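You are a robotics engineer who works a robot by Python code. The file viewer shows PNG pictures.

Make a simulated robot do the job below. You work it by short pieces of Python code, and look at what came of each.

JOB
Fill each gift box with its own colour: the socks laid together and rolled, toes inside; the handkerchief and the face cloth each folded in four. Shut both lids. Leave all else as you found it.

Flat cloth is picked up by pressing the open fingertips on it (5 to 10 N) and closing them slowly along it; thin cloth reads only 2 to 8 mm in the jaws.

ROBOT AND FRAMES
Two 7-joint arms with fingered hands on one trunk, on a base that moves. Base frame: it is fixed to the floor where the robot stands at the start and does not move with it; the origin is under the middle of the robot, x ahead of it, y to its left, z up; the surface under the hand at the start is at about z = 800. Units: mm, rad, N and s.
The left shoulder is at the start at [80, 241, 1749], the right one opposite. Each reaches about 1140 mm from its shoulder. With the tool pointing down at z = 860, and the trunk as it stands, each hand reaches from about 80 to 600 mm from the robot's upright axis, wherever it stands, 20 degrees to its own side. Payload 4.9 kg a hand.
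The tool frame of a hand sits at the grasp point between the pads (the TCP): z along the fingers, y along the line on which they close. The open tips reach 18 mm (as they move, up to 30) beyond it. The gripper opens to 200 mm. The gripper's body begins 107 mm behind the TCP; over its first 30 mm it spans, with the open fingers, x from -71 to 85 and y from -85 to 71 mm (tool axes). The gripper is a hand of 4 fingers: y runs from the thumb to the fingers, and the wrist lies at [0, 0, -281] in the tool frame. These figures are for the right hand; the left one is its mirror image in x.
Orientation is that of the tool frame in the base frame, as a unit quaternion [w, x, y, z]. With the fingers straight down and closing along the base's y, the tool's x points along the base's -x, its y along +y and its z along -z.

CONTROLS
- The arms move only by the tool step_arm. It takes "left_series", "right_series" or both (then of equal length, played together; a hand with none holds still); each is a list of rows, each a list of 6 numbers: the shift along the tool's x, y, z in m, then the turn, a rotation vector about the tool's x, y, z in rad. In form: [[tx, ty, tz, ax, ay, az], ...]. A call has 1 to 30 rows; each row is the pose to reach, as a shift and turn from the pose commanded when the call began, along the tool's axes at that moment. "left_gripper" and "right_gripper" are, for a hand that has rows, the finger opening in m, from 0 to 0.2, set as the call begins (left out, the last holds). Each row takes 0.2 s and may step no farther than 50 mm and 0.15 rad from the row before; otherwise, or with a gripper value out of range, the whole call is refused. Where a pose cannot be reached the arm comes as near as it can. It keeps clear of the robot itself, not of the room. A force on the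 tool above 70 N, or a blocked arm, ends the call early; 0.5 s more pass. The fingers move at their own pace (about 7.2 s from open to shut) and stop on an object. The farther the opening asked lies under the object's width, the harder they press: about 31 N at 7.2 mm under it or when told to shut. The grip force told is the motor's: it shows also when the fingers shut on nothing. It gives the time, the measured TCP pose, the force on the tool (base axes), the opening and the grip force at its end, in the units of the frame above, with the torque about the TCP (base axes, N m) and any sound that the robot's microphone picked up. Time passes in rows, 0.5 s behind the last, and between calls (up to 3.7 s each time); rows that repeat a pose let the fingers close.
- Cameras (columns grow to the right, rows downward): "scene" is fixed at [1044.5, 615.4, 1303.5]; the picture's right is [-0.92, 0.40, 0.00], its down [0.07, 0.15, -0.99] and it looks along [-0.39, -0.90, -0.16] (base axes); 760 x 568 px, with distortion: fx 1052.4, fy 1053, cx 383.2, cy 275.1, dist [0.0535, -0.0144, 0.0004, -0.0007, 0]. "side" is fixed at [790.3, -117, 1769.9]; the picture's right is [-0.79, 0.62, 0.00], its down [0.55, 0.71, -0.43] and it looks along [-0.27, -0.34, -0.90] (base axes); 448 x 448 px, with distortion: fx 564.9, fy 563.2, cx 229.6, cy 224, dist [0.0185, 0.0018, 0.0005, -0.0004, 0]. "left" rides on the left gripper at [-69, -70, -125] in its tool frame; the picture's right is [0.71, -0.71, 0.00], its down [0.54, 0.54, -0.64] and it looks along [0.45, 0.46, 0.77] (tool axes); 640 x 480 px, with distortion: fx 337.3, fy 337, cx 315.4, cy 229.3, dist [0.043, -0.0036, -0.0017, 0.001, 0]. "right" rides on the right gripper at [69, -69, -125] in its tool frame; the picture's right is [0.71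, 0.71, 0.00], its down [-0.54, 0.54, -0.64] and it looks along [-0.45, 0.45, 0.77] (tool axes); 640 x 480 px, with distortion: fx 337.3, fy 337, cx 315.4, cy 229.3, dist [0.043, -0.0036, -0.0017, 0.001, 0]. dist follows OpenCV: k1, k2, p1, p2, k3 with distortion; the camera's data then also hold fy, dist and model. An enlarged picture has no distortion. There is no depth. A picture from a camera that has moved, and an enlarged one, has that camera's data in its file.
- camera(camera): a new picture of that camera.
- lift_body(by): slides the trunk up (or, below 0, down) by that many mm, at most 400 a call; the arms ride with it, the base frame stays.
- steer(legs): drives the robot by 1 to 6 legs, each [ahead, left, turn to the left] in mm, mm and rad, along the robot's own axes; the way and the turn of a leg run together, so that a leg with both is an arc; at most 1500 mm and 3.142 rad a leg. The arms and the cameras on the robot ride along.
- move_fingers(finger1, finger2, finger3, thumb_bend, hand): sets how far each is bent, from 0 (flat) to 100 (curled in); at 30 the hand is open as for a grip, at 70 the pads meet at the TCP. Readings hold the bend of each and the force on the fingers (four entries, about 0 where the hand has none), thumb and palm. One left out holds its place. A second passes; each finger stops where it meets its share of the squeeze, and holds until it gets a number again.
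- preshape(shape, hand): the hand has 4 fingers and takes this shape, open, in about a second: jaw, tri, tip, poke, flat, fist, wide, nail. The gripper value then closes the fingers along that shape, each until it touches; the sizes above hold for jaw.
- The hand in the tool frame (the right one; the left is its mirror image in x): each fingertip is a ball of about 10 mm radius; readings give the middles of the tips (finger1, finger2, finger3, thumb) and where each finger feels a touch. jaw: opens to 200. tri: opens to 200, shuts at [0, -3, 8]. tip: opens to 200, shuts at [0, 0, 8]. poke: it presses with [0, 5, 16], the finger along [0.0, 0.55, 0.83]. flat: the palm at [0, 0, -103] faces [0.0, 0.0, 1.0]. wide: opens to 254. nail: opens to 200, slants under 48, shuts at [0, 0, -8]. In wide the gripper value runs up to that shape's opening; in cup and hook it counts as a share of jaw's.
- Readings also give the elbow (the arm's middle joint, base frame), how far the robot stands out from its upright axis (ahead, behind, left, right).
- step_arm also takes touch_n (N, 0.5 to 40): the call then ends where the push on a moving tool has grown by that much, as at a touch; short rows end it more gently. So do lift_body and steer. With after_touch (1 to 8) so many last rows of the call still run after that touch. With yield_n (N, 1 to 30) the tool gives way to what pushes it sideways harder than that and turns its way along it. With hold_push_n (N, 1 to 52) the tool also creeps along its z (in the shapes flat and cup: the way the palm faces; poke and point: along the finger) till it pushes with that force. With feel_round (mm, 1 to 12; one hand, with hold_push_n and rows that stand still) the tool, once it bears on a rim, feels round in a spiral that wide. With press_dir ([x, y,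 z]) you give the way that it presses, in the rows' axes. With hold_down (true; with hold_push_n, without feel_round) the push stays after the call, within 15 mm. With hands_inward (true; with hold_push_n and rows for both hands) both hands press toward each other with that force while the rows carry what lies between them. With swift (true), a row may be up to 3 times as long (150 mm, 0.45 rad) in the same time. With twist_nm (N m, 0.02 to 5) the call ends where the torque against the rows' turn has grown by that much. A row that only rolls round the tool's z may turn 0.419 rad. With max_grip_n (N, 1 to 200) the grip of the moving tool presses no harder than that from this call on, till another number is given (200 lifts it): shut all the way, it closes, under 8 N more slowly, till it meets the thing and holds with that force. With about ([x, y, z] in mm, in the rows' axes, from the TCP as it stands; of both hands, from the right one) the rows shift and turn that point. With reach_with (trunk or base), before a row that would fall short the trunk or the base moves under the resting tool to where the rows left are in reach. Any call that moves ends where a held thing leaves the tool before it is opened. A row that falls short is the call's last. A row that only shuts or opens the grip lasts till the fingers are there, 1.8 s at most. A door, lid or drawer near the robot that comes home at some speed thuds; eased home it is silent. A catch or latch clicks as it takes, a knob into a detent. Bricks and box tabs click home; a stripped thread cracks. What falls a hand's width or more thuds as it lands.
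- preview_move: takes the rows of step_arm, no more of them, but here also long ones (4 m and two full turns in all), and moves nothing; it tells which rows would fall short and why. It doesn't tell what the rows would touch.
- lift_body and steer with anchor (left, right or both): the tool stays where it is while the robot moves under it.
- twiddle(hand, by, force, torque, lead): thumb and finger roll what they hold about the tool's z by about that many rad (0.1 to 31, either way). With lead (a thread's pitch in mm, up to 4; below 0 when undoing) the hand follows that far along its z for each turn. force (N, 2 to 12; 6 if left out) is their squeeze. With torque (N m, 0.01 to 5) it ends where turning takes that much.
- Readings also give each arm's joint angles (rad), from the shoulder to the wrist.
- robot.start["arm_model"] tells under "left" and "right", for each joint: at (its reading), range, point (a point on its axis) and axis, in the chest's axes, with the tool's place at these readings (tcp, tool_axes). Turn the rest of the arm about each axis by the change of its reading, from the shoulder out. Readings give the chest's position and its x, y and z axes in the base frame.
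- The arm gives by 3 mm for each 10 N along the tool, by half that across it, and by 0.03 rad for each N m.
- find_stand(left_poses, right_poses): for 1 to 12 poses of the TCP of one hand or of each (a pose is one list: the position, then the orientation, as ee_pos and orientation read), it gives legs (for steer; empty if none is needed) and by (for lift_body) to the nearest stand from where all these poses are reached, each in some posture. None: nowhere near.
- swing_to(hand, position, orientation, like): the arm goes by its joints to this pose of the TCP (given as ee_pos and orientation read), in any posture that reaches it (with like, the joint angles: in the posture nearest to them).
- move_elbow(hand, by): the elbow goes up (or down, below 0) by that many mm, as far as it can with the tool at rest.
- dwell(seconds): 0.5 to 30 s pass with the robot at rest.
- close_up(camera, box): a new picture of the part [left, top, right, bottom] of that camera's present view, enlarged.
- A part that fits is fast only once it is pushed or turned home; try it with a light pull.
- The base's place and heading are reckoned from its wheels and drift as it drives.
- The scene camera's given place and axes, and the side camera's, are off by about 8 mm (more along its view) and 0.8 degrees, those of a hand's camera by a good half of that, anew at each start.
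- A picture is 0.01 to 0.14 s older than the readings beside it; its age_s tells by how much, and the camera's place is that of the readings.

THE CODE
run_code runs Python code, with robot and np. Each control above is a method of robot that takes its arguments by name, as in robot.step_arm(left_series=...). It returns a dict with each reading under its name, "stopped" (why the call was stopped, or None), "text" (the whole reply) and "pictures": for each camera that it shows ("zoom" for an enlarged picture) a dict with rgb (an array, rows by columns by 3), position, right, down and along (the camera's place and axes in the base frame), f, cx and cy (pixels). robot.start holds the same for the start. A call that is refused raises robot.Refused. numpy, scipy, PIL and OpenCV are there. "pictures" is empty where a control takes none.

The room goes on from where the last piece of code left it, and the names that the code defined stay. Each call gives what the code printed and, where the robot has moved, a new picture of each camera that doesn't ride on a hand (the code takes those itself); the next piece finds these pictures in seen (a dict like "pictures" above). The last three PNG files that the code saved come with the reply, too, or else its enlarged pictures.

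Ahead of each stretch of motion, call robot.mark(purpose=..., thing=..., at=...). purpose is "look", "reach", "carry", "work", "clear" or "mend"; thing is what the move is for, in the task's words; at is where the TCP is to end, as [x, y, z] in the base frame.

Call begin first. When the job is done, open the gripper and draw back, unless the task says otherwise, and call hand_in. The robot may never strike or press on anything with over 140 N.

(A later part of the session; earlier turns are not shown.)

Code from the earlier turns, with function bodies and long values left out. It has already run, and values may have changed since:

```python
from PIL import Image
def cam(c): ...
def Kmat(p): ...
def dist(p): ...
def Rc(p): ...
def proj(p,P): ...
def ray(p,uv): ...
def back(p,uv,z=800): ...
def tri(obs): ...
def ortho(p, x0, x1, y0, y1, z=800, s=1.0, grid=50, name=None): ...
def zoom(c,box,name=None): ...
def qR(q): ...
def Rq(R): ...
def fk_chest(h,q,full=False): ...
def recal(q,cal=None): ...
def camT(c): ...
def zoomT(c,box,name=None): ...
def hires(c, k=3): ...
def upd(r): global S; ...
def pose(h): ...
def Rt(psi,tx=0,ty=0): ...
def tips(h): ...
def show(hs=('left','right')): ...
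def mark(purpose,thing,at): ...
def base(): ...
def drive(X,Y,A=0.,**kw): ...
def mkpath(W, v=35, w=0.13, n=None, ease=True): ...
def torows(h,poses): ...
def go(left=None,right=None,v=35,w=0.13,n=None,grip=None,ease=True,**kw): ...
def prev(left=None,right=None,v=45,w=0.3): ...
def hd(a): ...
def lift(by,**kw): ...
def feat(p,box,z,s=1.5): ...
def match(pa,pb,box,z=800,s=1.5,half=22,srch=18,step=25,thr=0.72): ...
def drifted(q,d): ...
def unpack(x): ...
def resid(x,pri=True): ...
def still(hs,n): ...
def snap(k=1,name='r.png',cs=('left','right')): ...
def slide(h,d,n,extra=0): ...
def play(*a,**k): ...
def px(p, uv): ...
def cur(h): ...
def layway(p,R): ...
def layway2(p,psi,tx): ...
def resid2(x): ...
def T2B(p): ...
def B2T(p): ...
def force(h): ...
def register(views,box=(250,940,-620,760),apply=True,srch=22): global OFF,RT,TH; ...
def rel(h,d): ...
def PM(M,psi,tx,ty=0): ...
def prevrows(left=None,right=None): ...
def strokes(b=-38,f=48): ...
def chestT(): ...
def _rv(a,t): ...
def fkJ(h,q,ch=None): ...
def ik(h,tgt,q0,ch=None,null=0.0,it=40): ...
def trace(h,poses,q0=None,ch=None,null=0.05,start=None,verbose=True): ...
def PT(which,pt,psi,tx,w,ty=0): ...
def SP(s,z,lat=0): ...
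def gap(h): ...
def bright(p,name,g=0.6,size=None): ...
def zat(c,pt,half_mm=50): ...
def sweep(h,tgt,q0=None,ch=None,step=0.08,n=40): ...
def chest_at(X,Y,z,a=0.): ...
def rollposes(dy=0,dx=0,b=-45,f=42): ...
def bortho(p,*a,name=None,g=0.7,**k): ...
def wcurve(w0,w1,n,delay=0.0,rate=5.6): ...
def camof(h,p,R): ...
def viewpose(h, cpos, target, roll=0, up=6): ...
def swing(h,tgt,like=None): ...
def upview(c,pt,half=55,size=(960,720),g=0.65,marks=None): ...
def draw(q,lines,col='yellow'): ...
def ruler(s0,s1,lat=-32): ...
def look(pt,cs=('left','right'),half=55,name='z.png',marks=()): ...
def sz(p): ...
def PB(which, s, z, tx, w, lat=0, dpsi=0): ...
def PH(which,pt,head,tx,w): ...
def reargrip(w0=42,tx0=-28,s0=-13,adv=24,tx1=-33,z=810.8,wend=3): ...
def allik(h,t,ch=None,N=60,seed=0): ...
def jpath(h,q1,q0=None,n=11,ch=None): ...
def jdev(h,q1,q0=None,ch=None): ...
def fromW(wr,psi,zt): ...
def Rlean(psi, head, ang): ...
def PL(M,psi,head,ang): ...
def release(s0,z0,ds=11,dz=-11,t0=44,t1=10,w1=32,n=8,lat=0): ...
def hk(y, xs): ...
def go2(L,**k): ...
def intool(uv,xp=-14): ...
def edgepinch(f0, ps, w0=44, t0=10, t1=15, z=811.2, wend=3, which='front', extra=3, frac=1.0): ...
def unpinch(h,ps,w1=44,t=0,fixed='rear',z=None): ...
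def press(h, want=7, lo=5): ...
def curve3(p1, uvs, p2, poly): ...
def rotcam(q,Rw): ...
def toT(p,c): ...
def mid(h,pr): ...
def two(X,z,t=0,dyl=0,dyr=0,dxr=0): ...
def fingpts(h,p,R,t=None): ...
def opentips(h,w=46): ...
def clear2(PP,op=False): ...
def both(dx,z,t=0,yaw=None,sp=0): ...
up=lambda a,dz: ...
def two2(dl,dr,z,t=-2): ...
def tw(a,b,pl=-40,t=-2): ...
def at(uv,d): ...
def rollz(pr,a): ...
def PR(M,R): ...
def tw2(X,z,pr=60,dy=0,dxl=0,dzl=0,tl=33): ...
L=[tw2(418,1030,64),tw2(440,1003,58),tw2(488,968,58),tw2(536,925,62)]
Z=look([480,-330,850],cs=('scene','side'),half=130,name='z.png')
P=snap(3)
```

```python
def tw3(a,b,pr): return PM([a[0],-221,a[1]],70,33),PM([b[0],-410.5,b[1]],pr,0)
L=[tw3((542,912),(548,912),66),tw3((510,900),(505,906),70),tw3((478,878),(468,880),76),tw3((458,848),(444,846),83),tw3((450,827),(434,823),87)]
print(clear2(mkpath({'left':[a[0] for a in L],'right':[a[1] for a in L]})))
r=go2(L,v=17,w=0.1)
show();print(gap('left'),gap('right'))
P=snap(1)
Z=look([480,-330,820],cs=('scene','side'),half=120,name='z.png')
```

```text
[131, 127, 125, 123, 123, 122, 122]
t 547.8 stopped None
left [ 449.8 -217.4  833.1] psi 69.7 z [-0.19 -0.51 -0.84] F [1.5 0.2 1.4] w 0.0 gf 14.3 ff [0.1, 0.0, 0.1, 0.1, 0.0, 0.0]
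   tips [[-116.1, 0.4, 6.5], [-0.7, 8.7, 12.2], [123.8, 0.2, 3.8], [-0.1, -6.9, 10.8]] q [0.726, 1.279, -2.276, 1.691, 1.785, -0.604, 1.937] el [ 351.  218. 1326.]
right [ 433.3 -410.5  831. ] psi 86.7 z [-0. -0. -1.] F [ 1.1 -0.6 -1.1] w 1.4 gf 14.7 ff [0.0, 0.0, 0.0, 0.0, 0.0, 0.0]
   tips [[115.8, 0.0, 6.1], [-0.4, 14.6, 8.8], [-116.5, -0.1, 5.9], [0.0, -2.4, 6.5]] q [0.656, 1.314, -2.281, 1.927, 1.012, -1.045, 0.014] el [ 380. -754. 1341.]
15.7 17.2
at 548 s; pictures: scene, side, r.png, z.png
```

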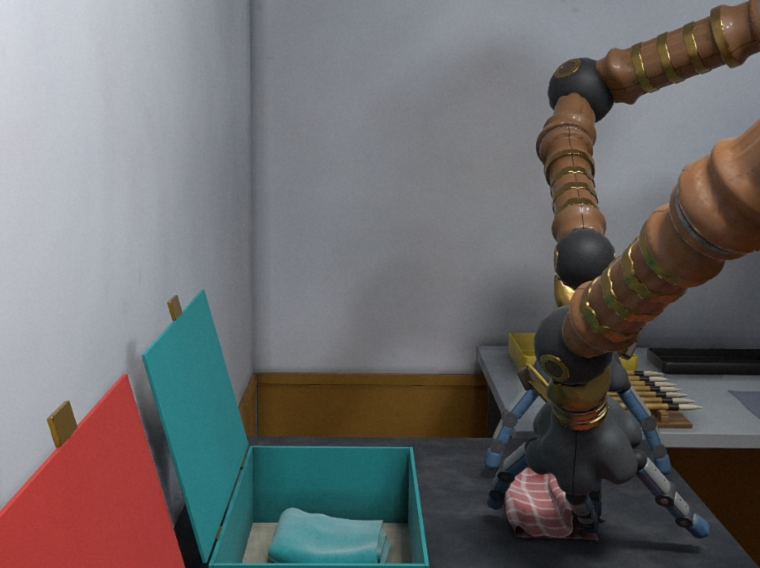

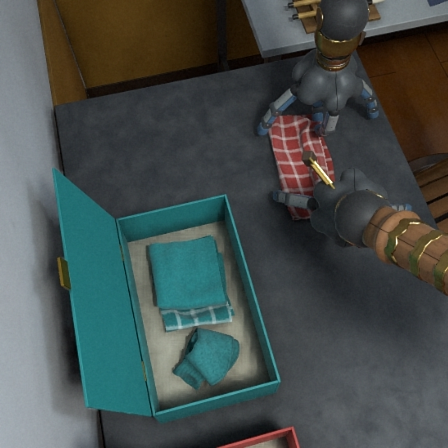

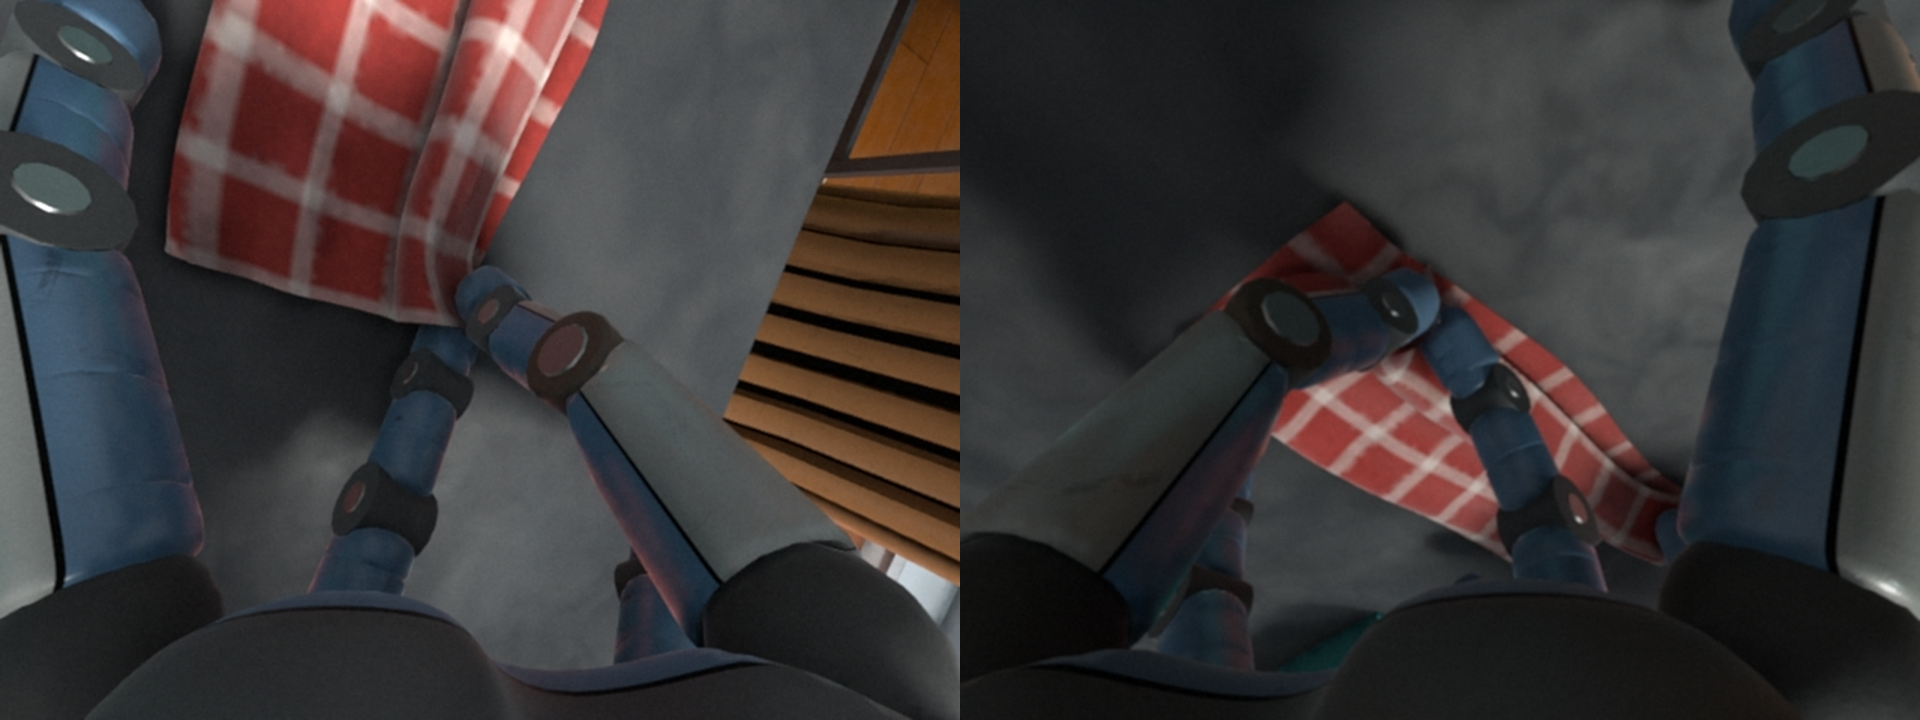

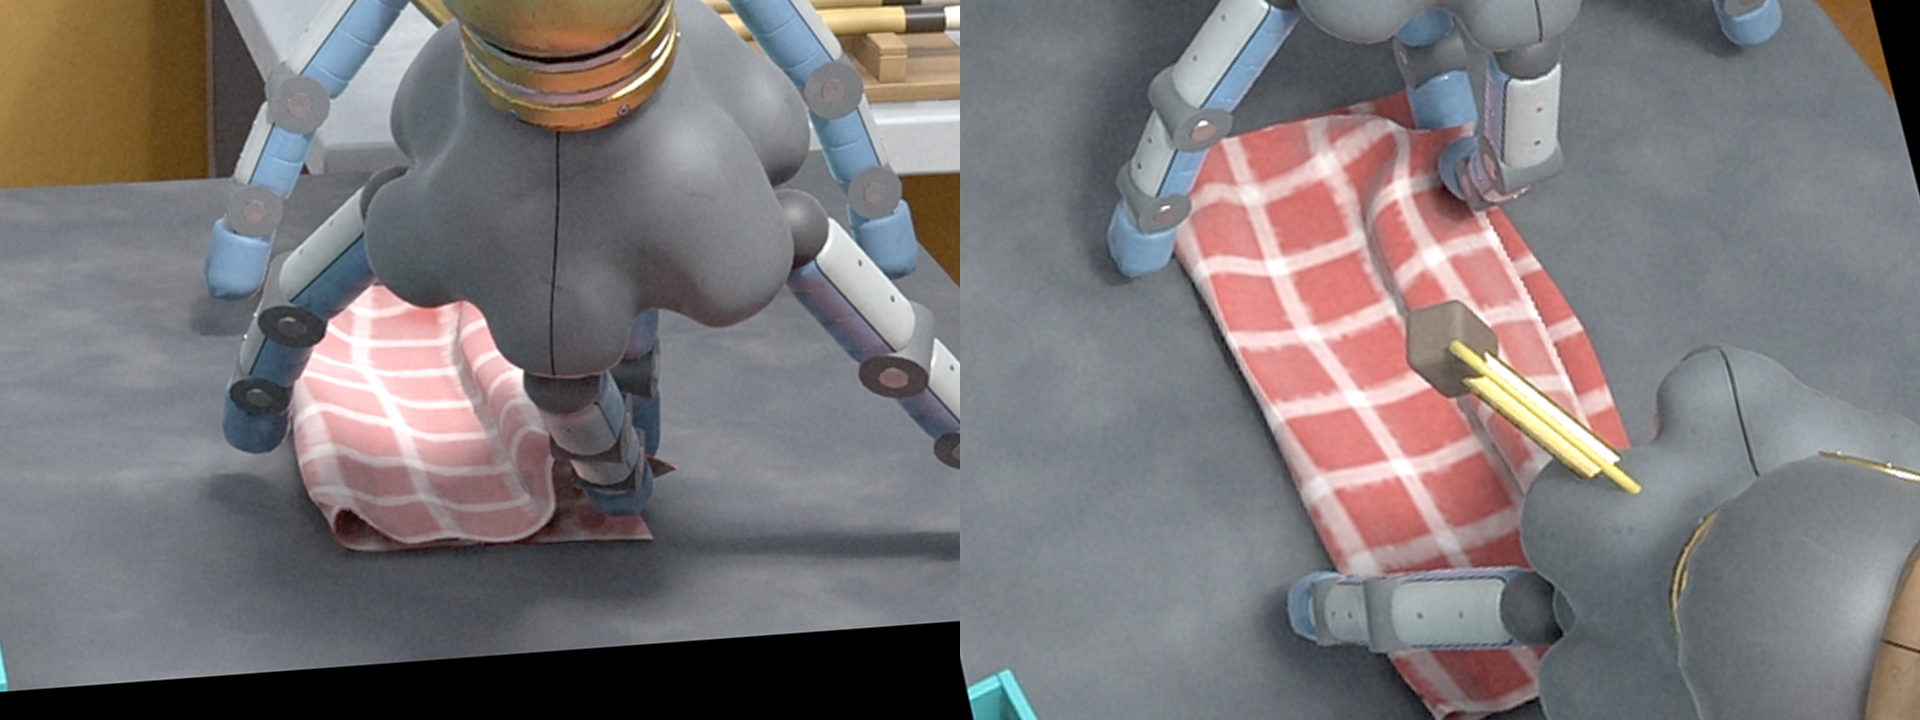

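```python
ps=hires('side',3)
a=bortho(ps,400,580,-470,-180,z=808,s=4,grid=20,name='o1.png')
print(back(Z['scene'],(332,520),808),back(Z['scene'],(652,540),801.5),back(Z['scene'],(530,538),803))
```

```text
[[ 544.39796954 -227.68246113  808.        ]] [[ 446.84017002 -210.15244775  801.5       ]] [[ 484.46287638 -214.68649643  803.        ]]
at 548 s; pictures: o1.png
```

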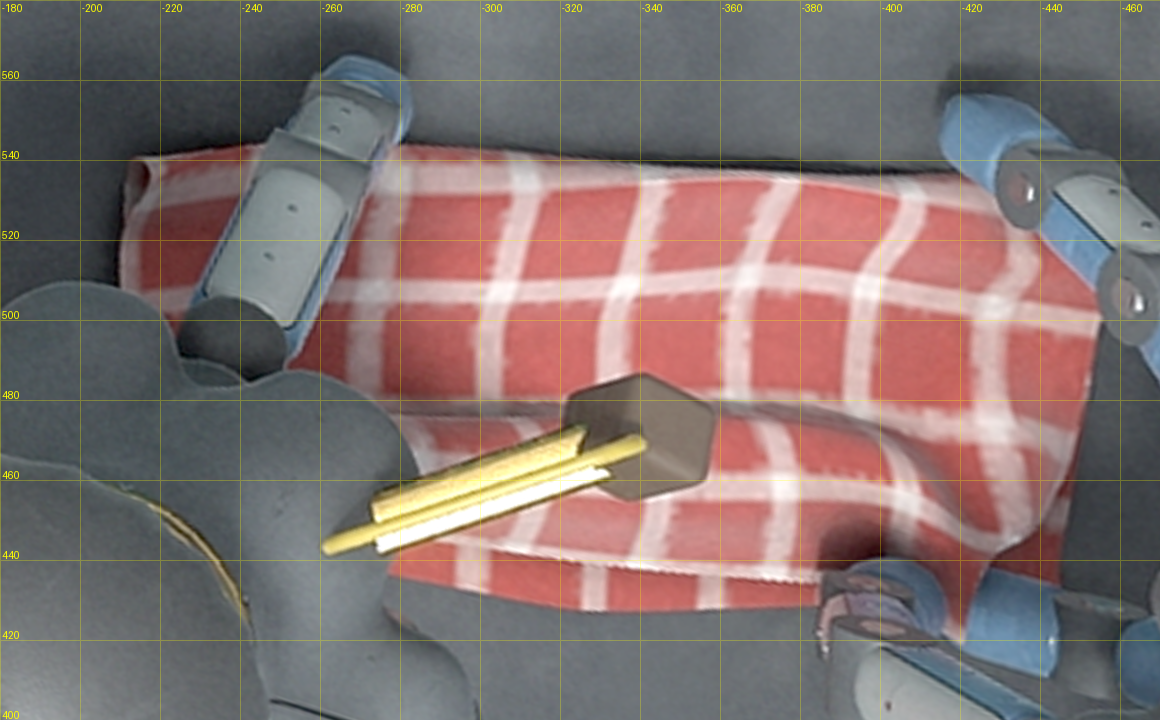

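```python
def tw3(a,b,pr,pl=70): return PM([a[0],-221,a[1]],pl,33),PM([b[0],-410.5,b[1]],pr,0)
L=[tw3((470,862),(457,862),80,67),tw3((512,888),(505,890),72,62),tw3((560,896),(557,896),68,60)]
L2=[tw3((522,890),(517,892),72,64),tw3((487,871),(477,872),78,68),tw3((465,845),(451,843),84),tw3((457,826),(439,822),87)]
print(min(clear2(mkpath({'left':[a[0] for a in L+L2],'right':[a[1] for a in L+L2]}))))
r=go2(L,v=20,w=0.1)
ps=hires('side',3);a=bortho(ps,400,600,-470,-180,z=802,s=4,grid=20,name='o1.png')
P=snap(3);a=bortho(P['right'],400,600,-470,-180,z=802,s=4,grid=20,name='o2.png')
Z=look([520,-300,840],cs=('scene',),half=90,name='z.png')
```

```text
122
at 550 s; pictures: scene, side, r.png, o2.png, z.png
```

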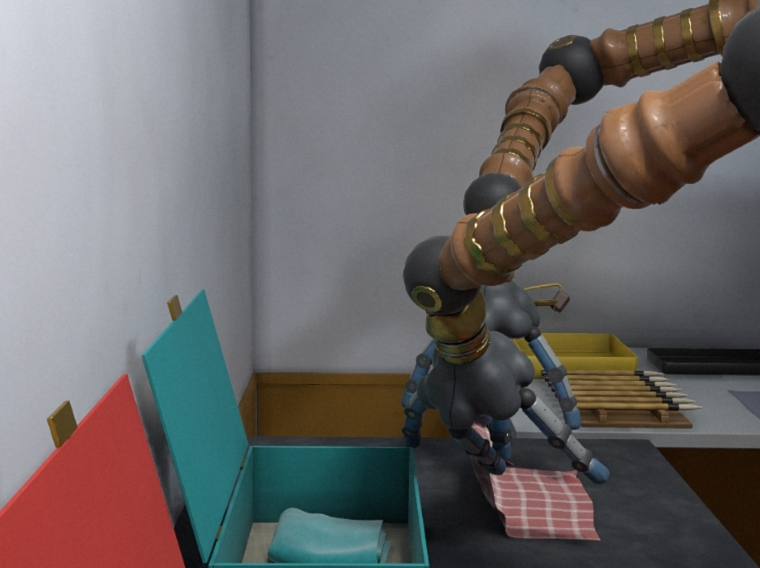

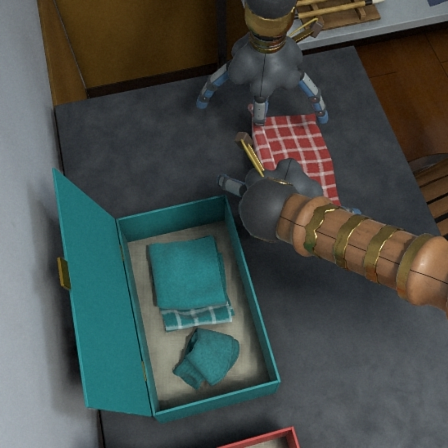

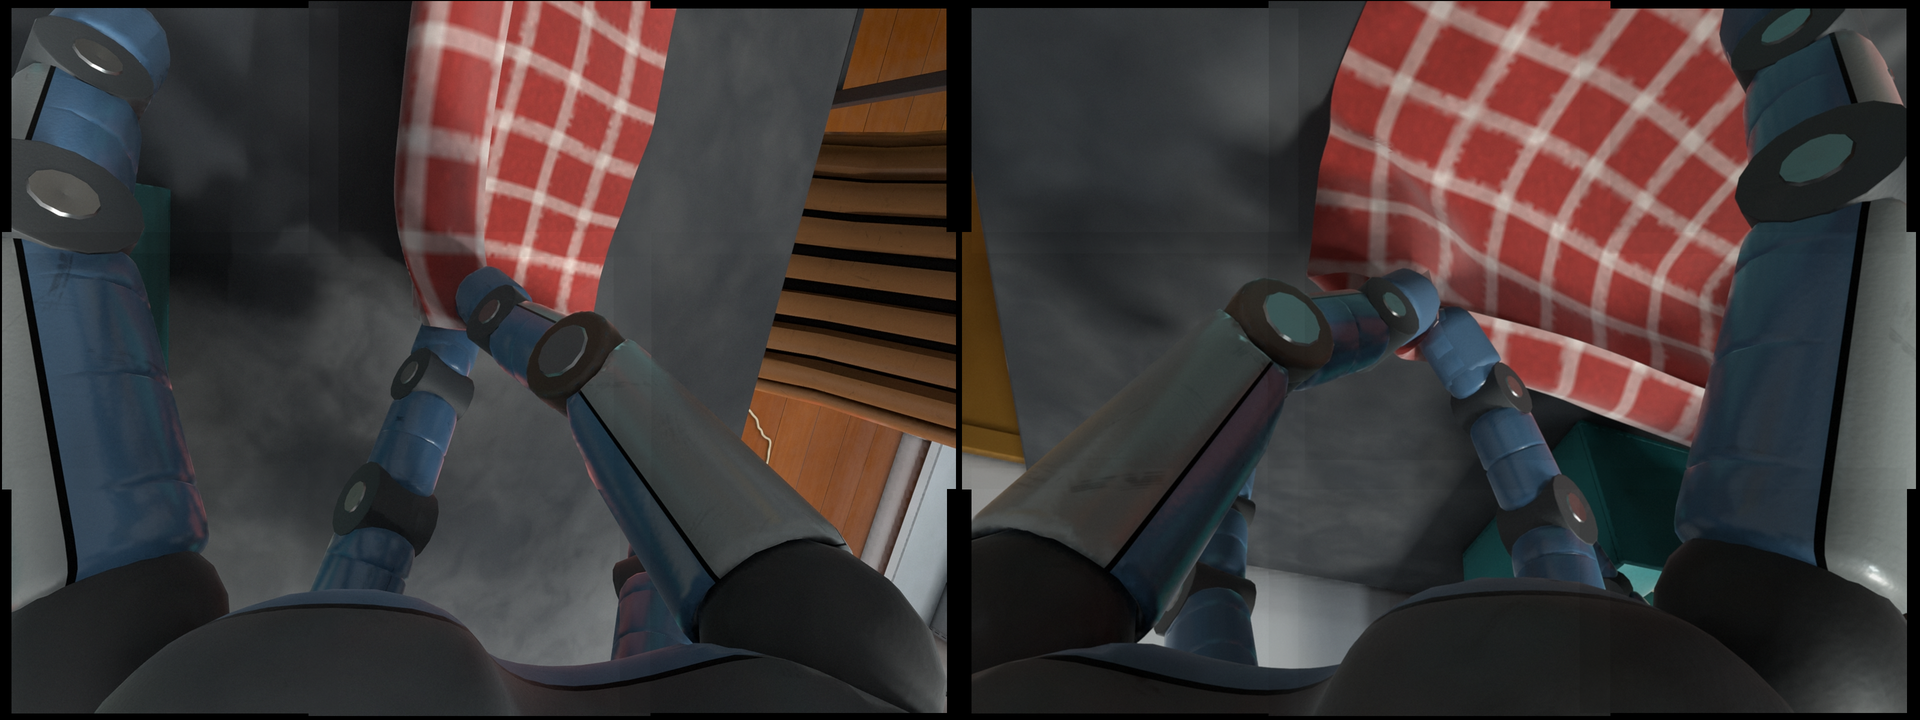

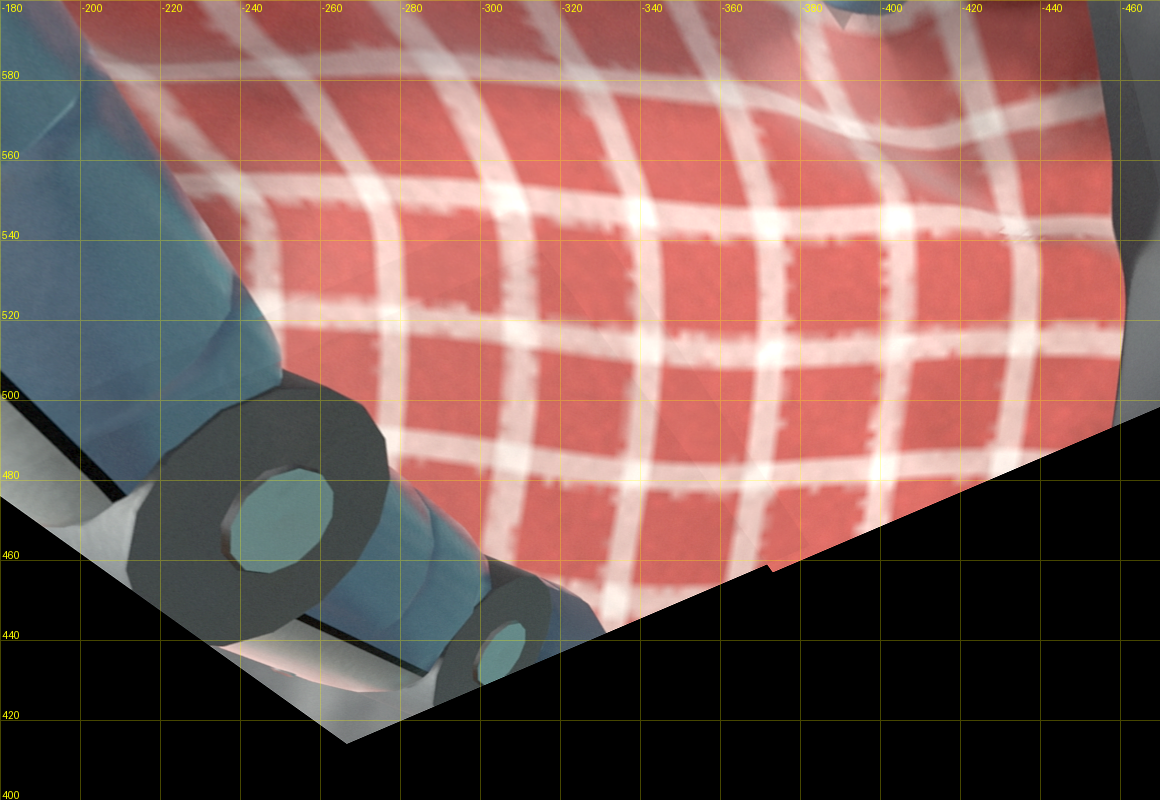

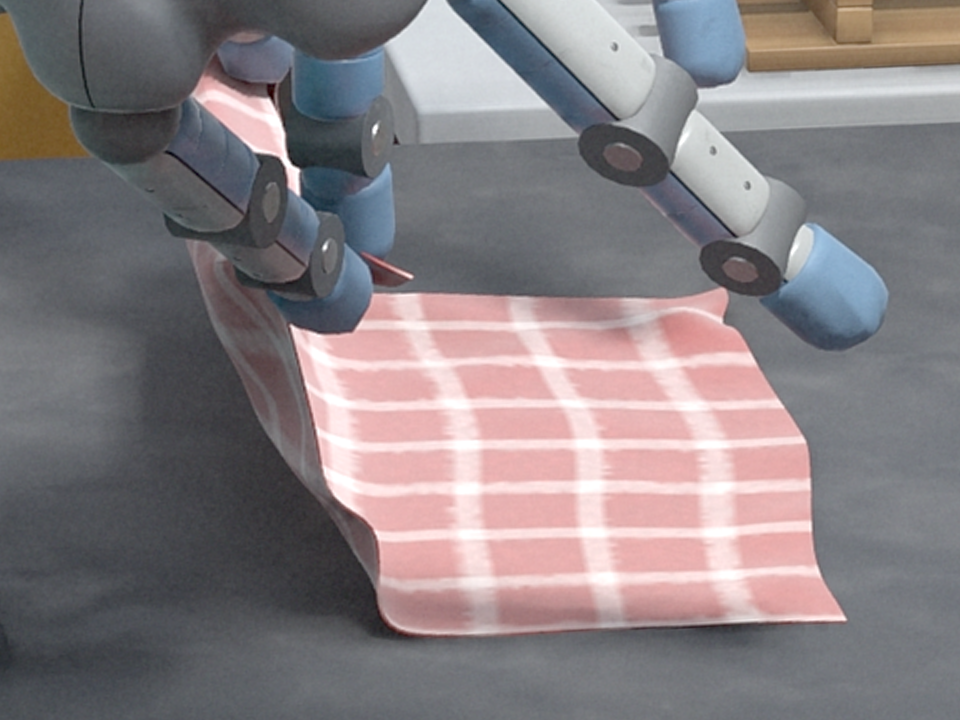

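```python
L2=[tw3((522,892),(517,895),72,64),tw3((486,874),(476,876),78,68),tw3((462,846),(448,845),84),tw3((451,826),(433,822),87)]
r=go2(L2,v=17,w=0.1)
show();print(gap('left'),gap('right'))
ps=hires('side',3);a=bortho(ps,400,580,-470,-180,z=803,s=4,grid=20,name='o1.png')
Z=look([480,-300,820],cs=('scene',),half=90,name='z1.png');Zr=look(mid('right',pose('right'))-[0,10,10],cs=('right',),half=45,name='z1.png')
Image.fromarray(np.hstack([Z['scene']['rgb'],Zr['right']['rgb']])).save('z1.png')
```

```text
t 552.9 stopped None
left [ 453.  -217.4  833.3] psi 70.0 z [-0.19 -0.51 -0.84] F [ 0.5 -0.2  0.9] w 0.0 gf 14.2 ff [0.0, 0.1, 0.0, 0.0, 0.0, 0.0]
   tips [[-116.1, 0.4, 6.5], [-0.7, 8.7, 12.2], [123.8, 0.2, 3.8], [-0.1, -6.9, 10.8]] q [0.73, 1.274, -2.269, 1.686, 1.789, -0.607, 1.929] el [ 350.  219. 1324.]
right [ 431.8 -410.4  830.2] psi 87.2 z [-0.  0. -1.] F [ 2.2  0.5 -0.3] w 1.4 gf 14.2 ff [0.0, 0.0, 0.0, 0.1, 0.0, 0.0]
   tips [[115.8, 0.0, 6.1], [-0.4, 14.6, 8.8], [-116.5, -0.1, 5.9], [0.0, -2.4, 6.5]] q [0.665, 1.307, -2.278, 1.929, 1.009, -1.049, 0.002] el [ 377. -756. 1337.]
15.7 17.2
at 553 s; pictures: scene, side, o1.png, z1.png
```

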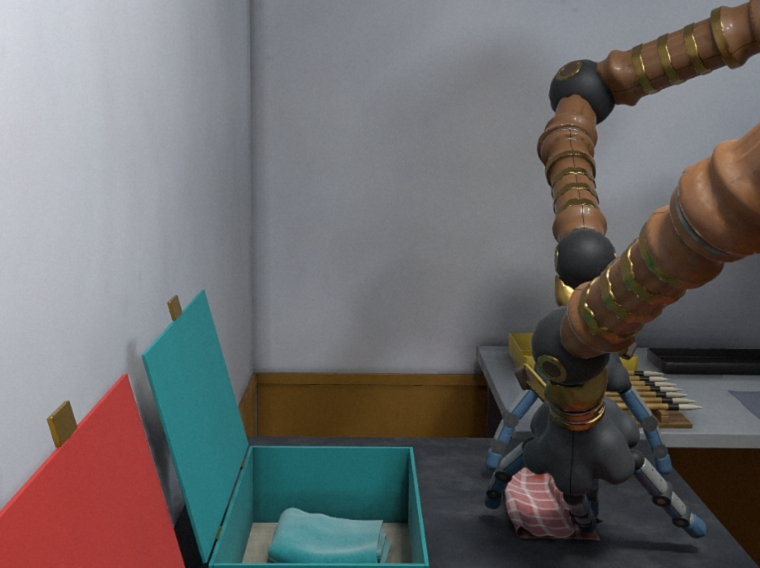

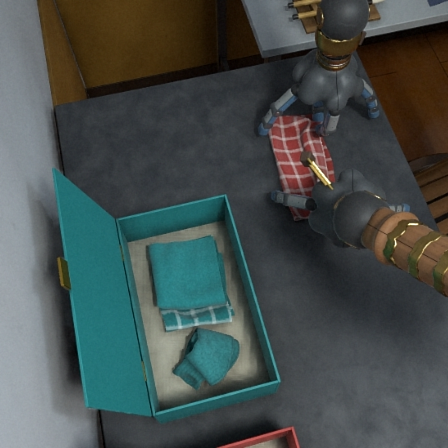

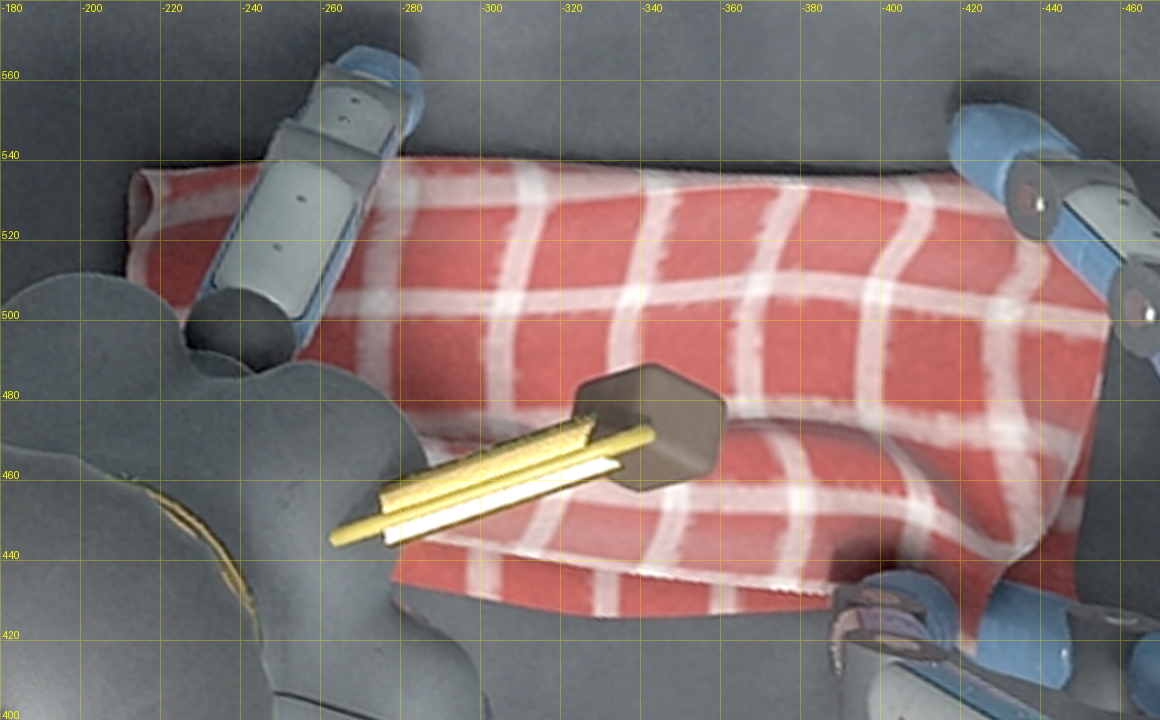

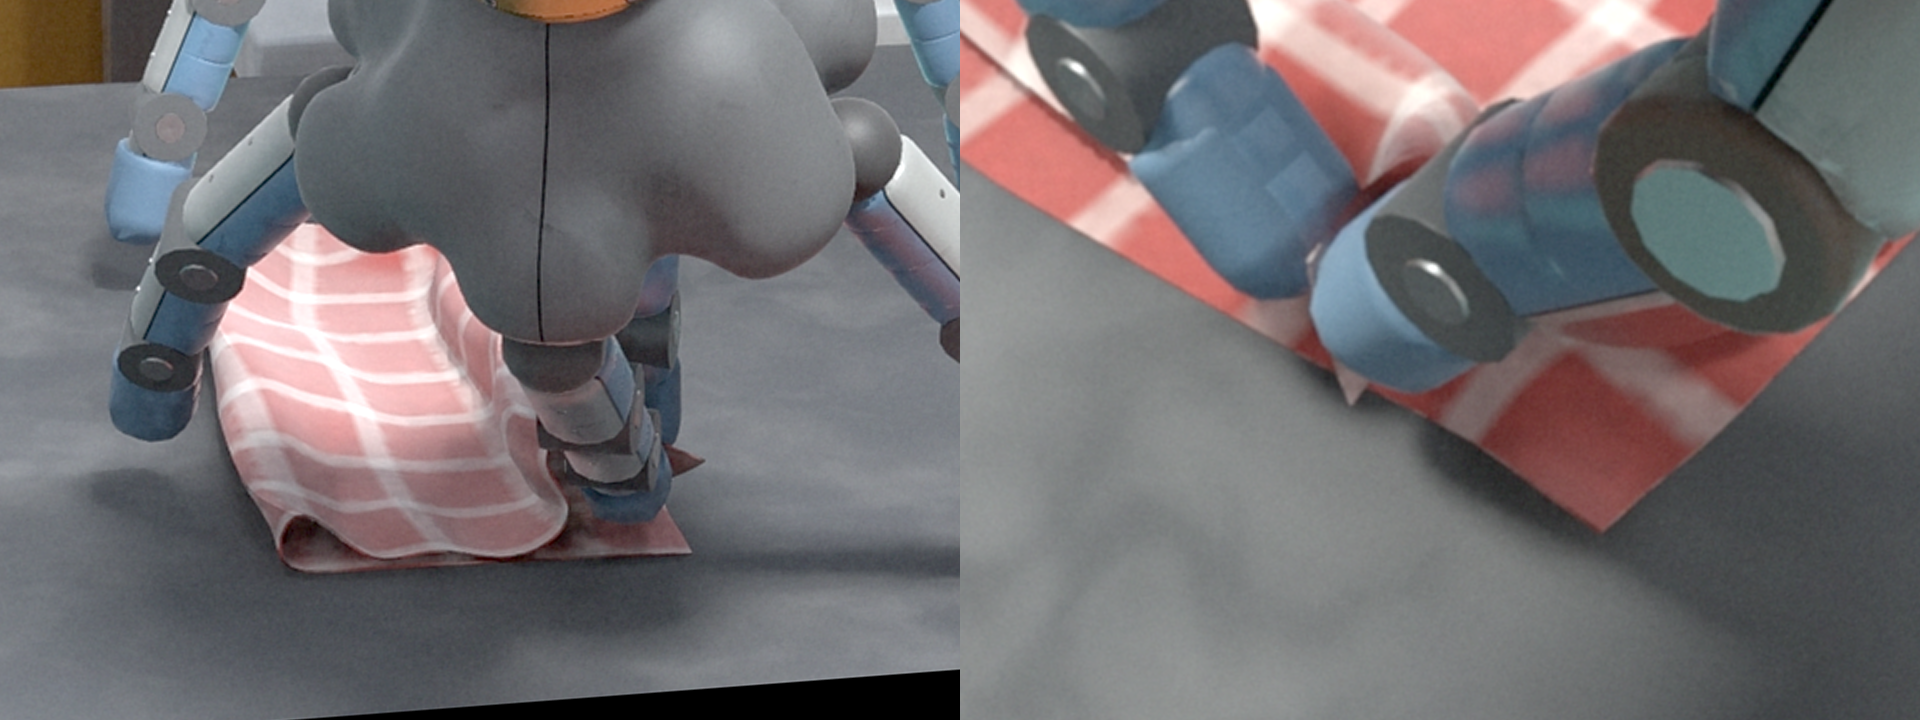

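```python
L=[tw3((470,858),(457,858),80,67),tw3((512,886),(505,888),72,62),tw3((560,895),(557,896),68,60)]
r=go2(L,v=24,w=0.12)
L2=[tw3((532,872),(522,874),72,63),tw3((501,847),(487,845),79,67),tw3((474,827),(455,822),87)]
r=go2(L2,v=17,w=0.1)
show();print(gap('left'),gap('right'))
ps=hires('side',3);a=bortho(ps,400,580,-470,-180,z=803,s=4,grid=20,name='o1.png')
Z=look([480,-300,820],cs=('scene',),half=90,name='z1.png');Zr=look(mid('right',pose('right'))-[0,10,10],cs=('right',),half=45,name='z1.png')
Image.fromarray(np.hstack([Z['scene']['rgb'],Zr['right']['rgb']])).save('z1.png')
```

```text
t 557.3 stopped None
left [ 476.2 -217.2  833.7] psi 70.1 z [-0.19 -0.51 -0.84] F [ 0.8 -1.2  1.3] w 0.0 gf 13.7 ff [0.0, 0.1, 0.0, 0.0, 0.0, 0.1]
   tips [[-116.1, 0.4, 6.5], [-0.7, 8.7, 12.2], [122.9, -0.1, 4.5], [-0.1, -6.9, 10.8]] q [0.709, 1.269, -2.241, 1.627, 1.843, -0.637, 1.873] el [ 354.  211. 1323.]
right [ 454.2 -410.4  830.1] psi 86.8 z [-0. -0. -1.] F [ 1.9 -0.5 -0.5] w 1.4 gf 14.2 ff [0.0, 0.0, 0.0, 0.0, 0.1, 0.1]
   tips [[115.8, 0.0, 6.1], [-0.4, 14.6, 8.8], [-116.5, -0.1, 5.9], [0.0, -2.4, 6.5]] q [0.653, 1.306, -2.255, 1.878, 1.044, -1.045, -0.042] el [ 381. -751. 1339.]
15.7 17.2
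at 557 s; pictures: scene, side, o1.png, z1.png
```

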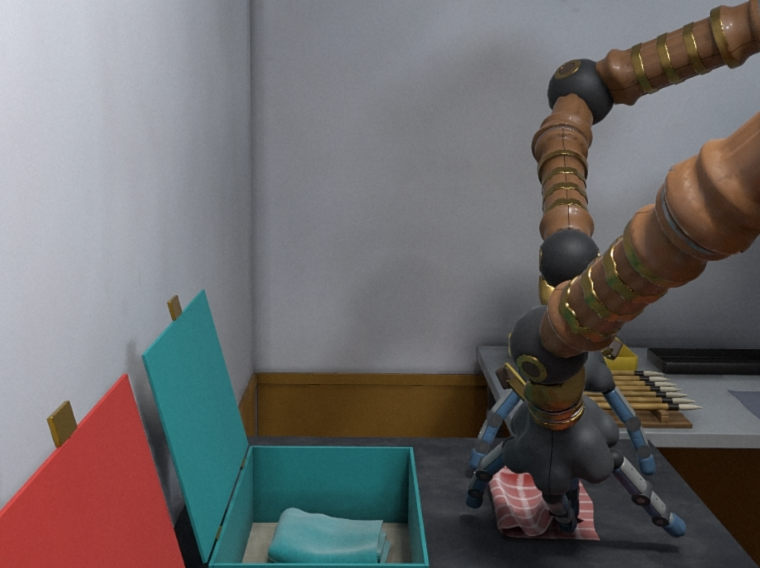

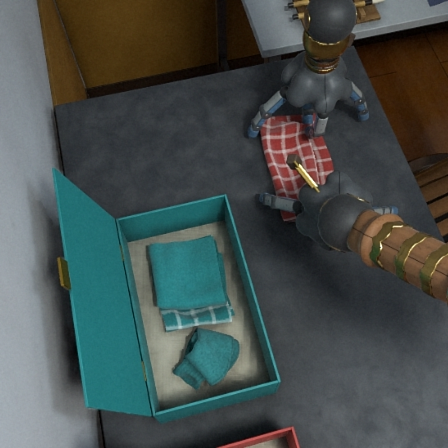

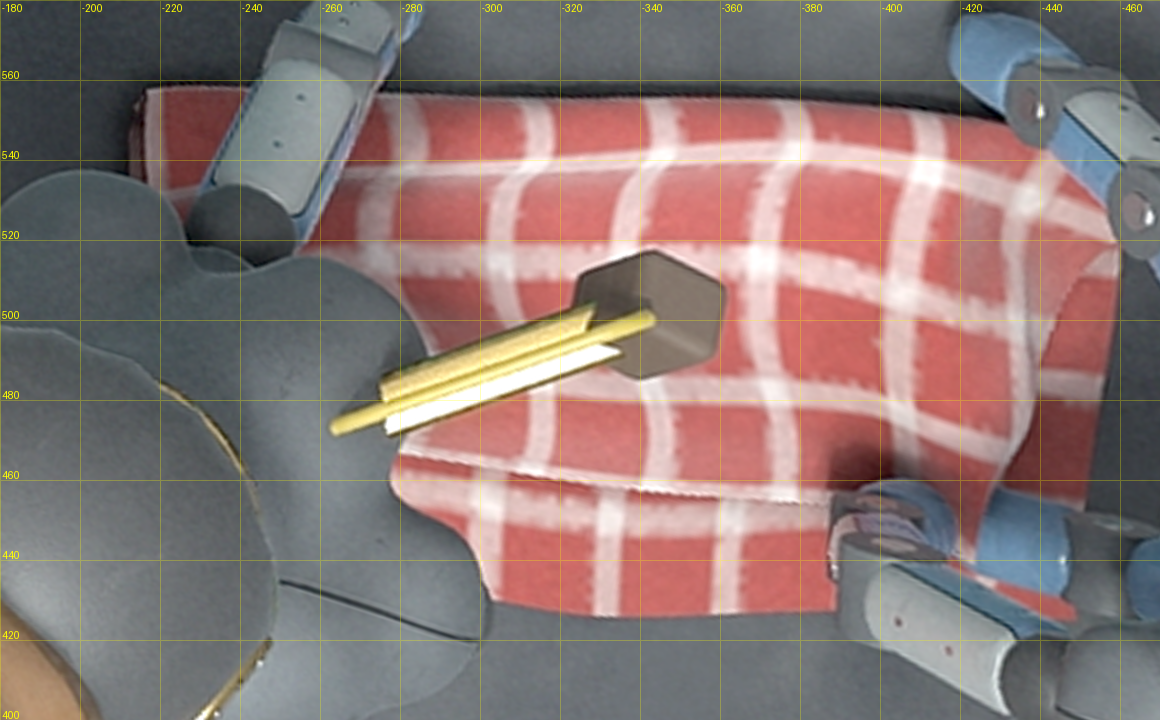

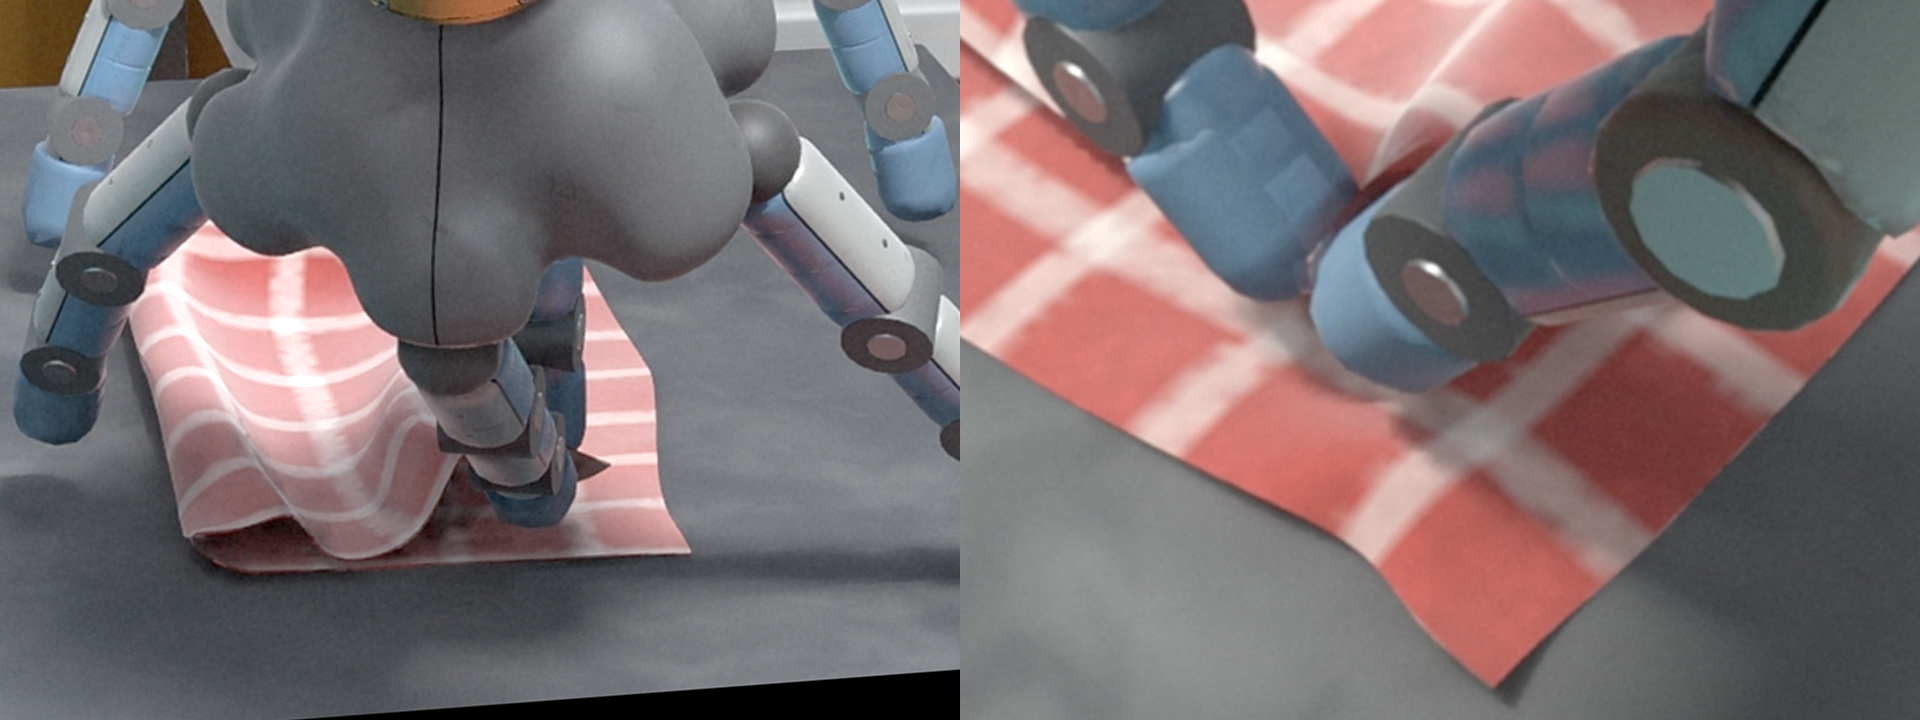

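```python
r=go2([tw3((470,826),(447,816),88),tw3((466,826),(440,810.6),88)],v=7)
print(force('right'),tips('right').round(1))
UR=unpinch('right',88,42,-2,'front',810.6);n=len(UR)
UL=[PM([466-6*min(1,(i+1)/5),-221+max(0,i-3)*3.0,826.5],70,33) for i in range(n)]
mark('clear','red handkerchief',UR[-1][0])
r=play({'left':UL,'right':UR},{'left':22,'right':42})
show();print(gap('left'),gap('right'))
Z=look([480,-300,820],cs=('scene','side'),half=120,name='z1.png')
P=snap(1)
```

```text
[2.77651644 0.88935733 2.3       ] [[ 323.5 -405.6  814.5]
 [ 440.2 -395.8  811.3]
 [ 555.6 -415.2  813.7]
 [ 439.1 -412.8  813.6]]
t 560.9 stopped None
left [ 462.  -201.7  833.1] psi 70.1 z [-0.19 -0.51 -0.84] F [-0.1 -0.8  2.1] w 22.7 gf 0.0 ff [0.1, 0.0, 0.0, 0.0, 0.0, 0.1]
   tips [[-144.1, -0.2, -11.0], [-0.1, 20.8, 7.7], [146.1, 0.2, -14.3], [0.4, -20.5, 8.6]] q [0.75, 1.276, -2.262, 1.665, 1.822, -0.63, 1.874] el [ 344.  226. 1324.]
right [ 438.7 -427.1  817.9] psi 88.2 z [ 0.    0.03 -1.  ] F [-1.4  3.1  4.1] w 33.8 gf 1.4 ff [0.0, 0.1, 0.1, 0.0, 0.0, 0.0]
   tips [[125.6, -0.6, 0.0], [0.0, 20.6, 5.6], [-125.9, 0.1, 1.2], [-0.2, -22.3, 4.0]] q [0.707, 1.306, -2.304, 1.904, 1.0, -0.986, -0.066] el [ 367. -772. 1336.]
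41.3 42.9
at 561 s; pictures: scene, side, z1.png, r.png
```

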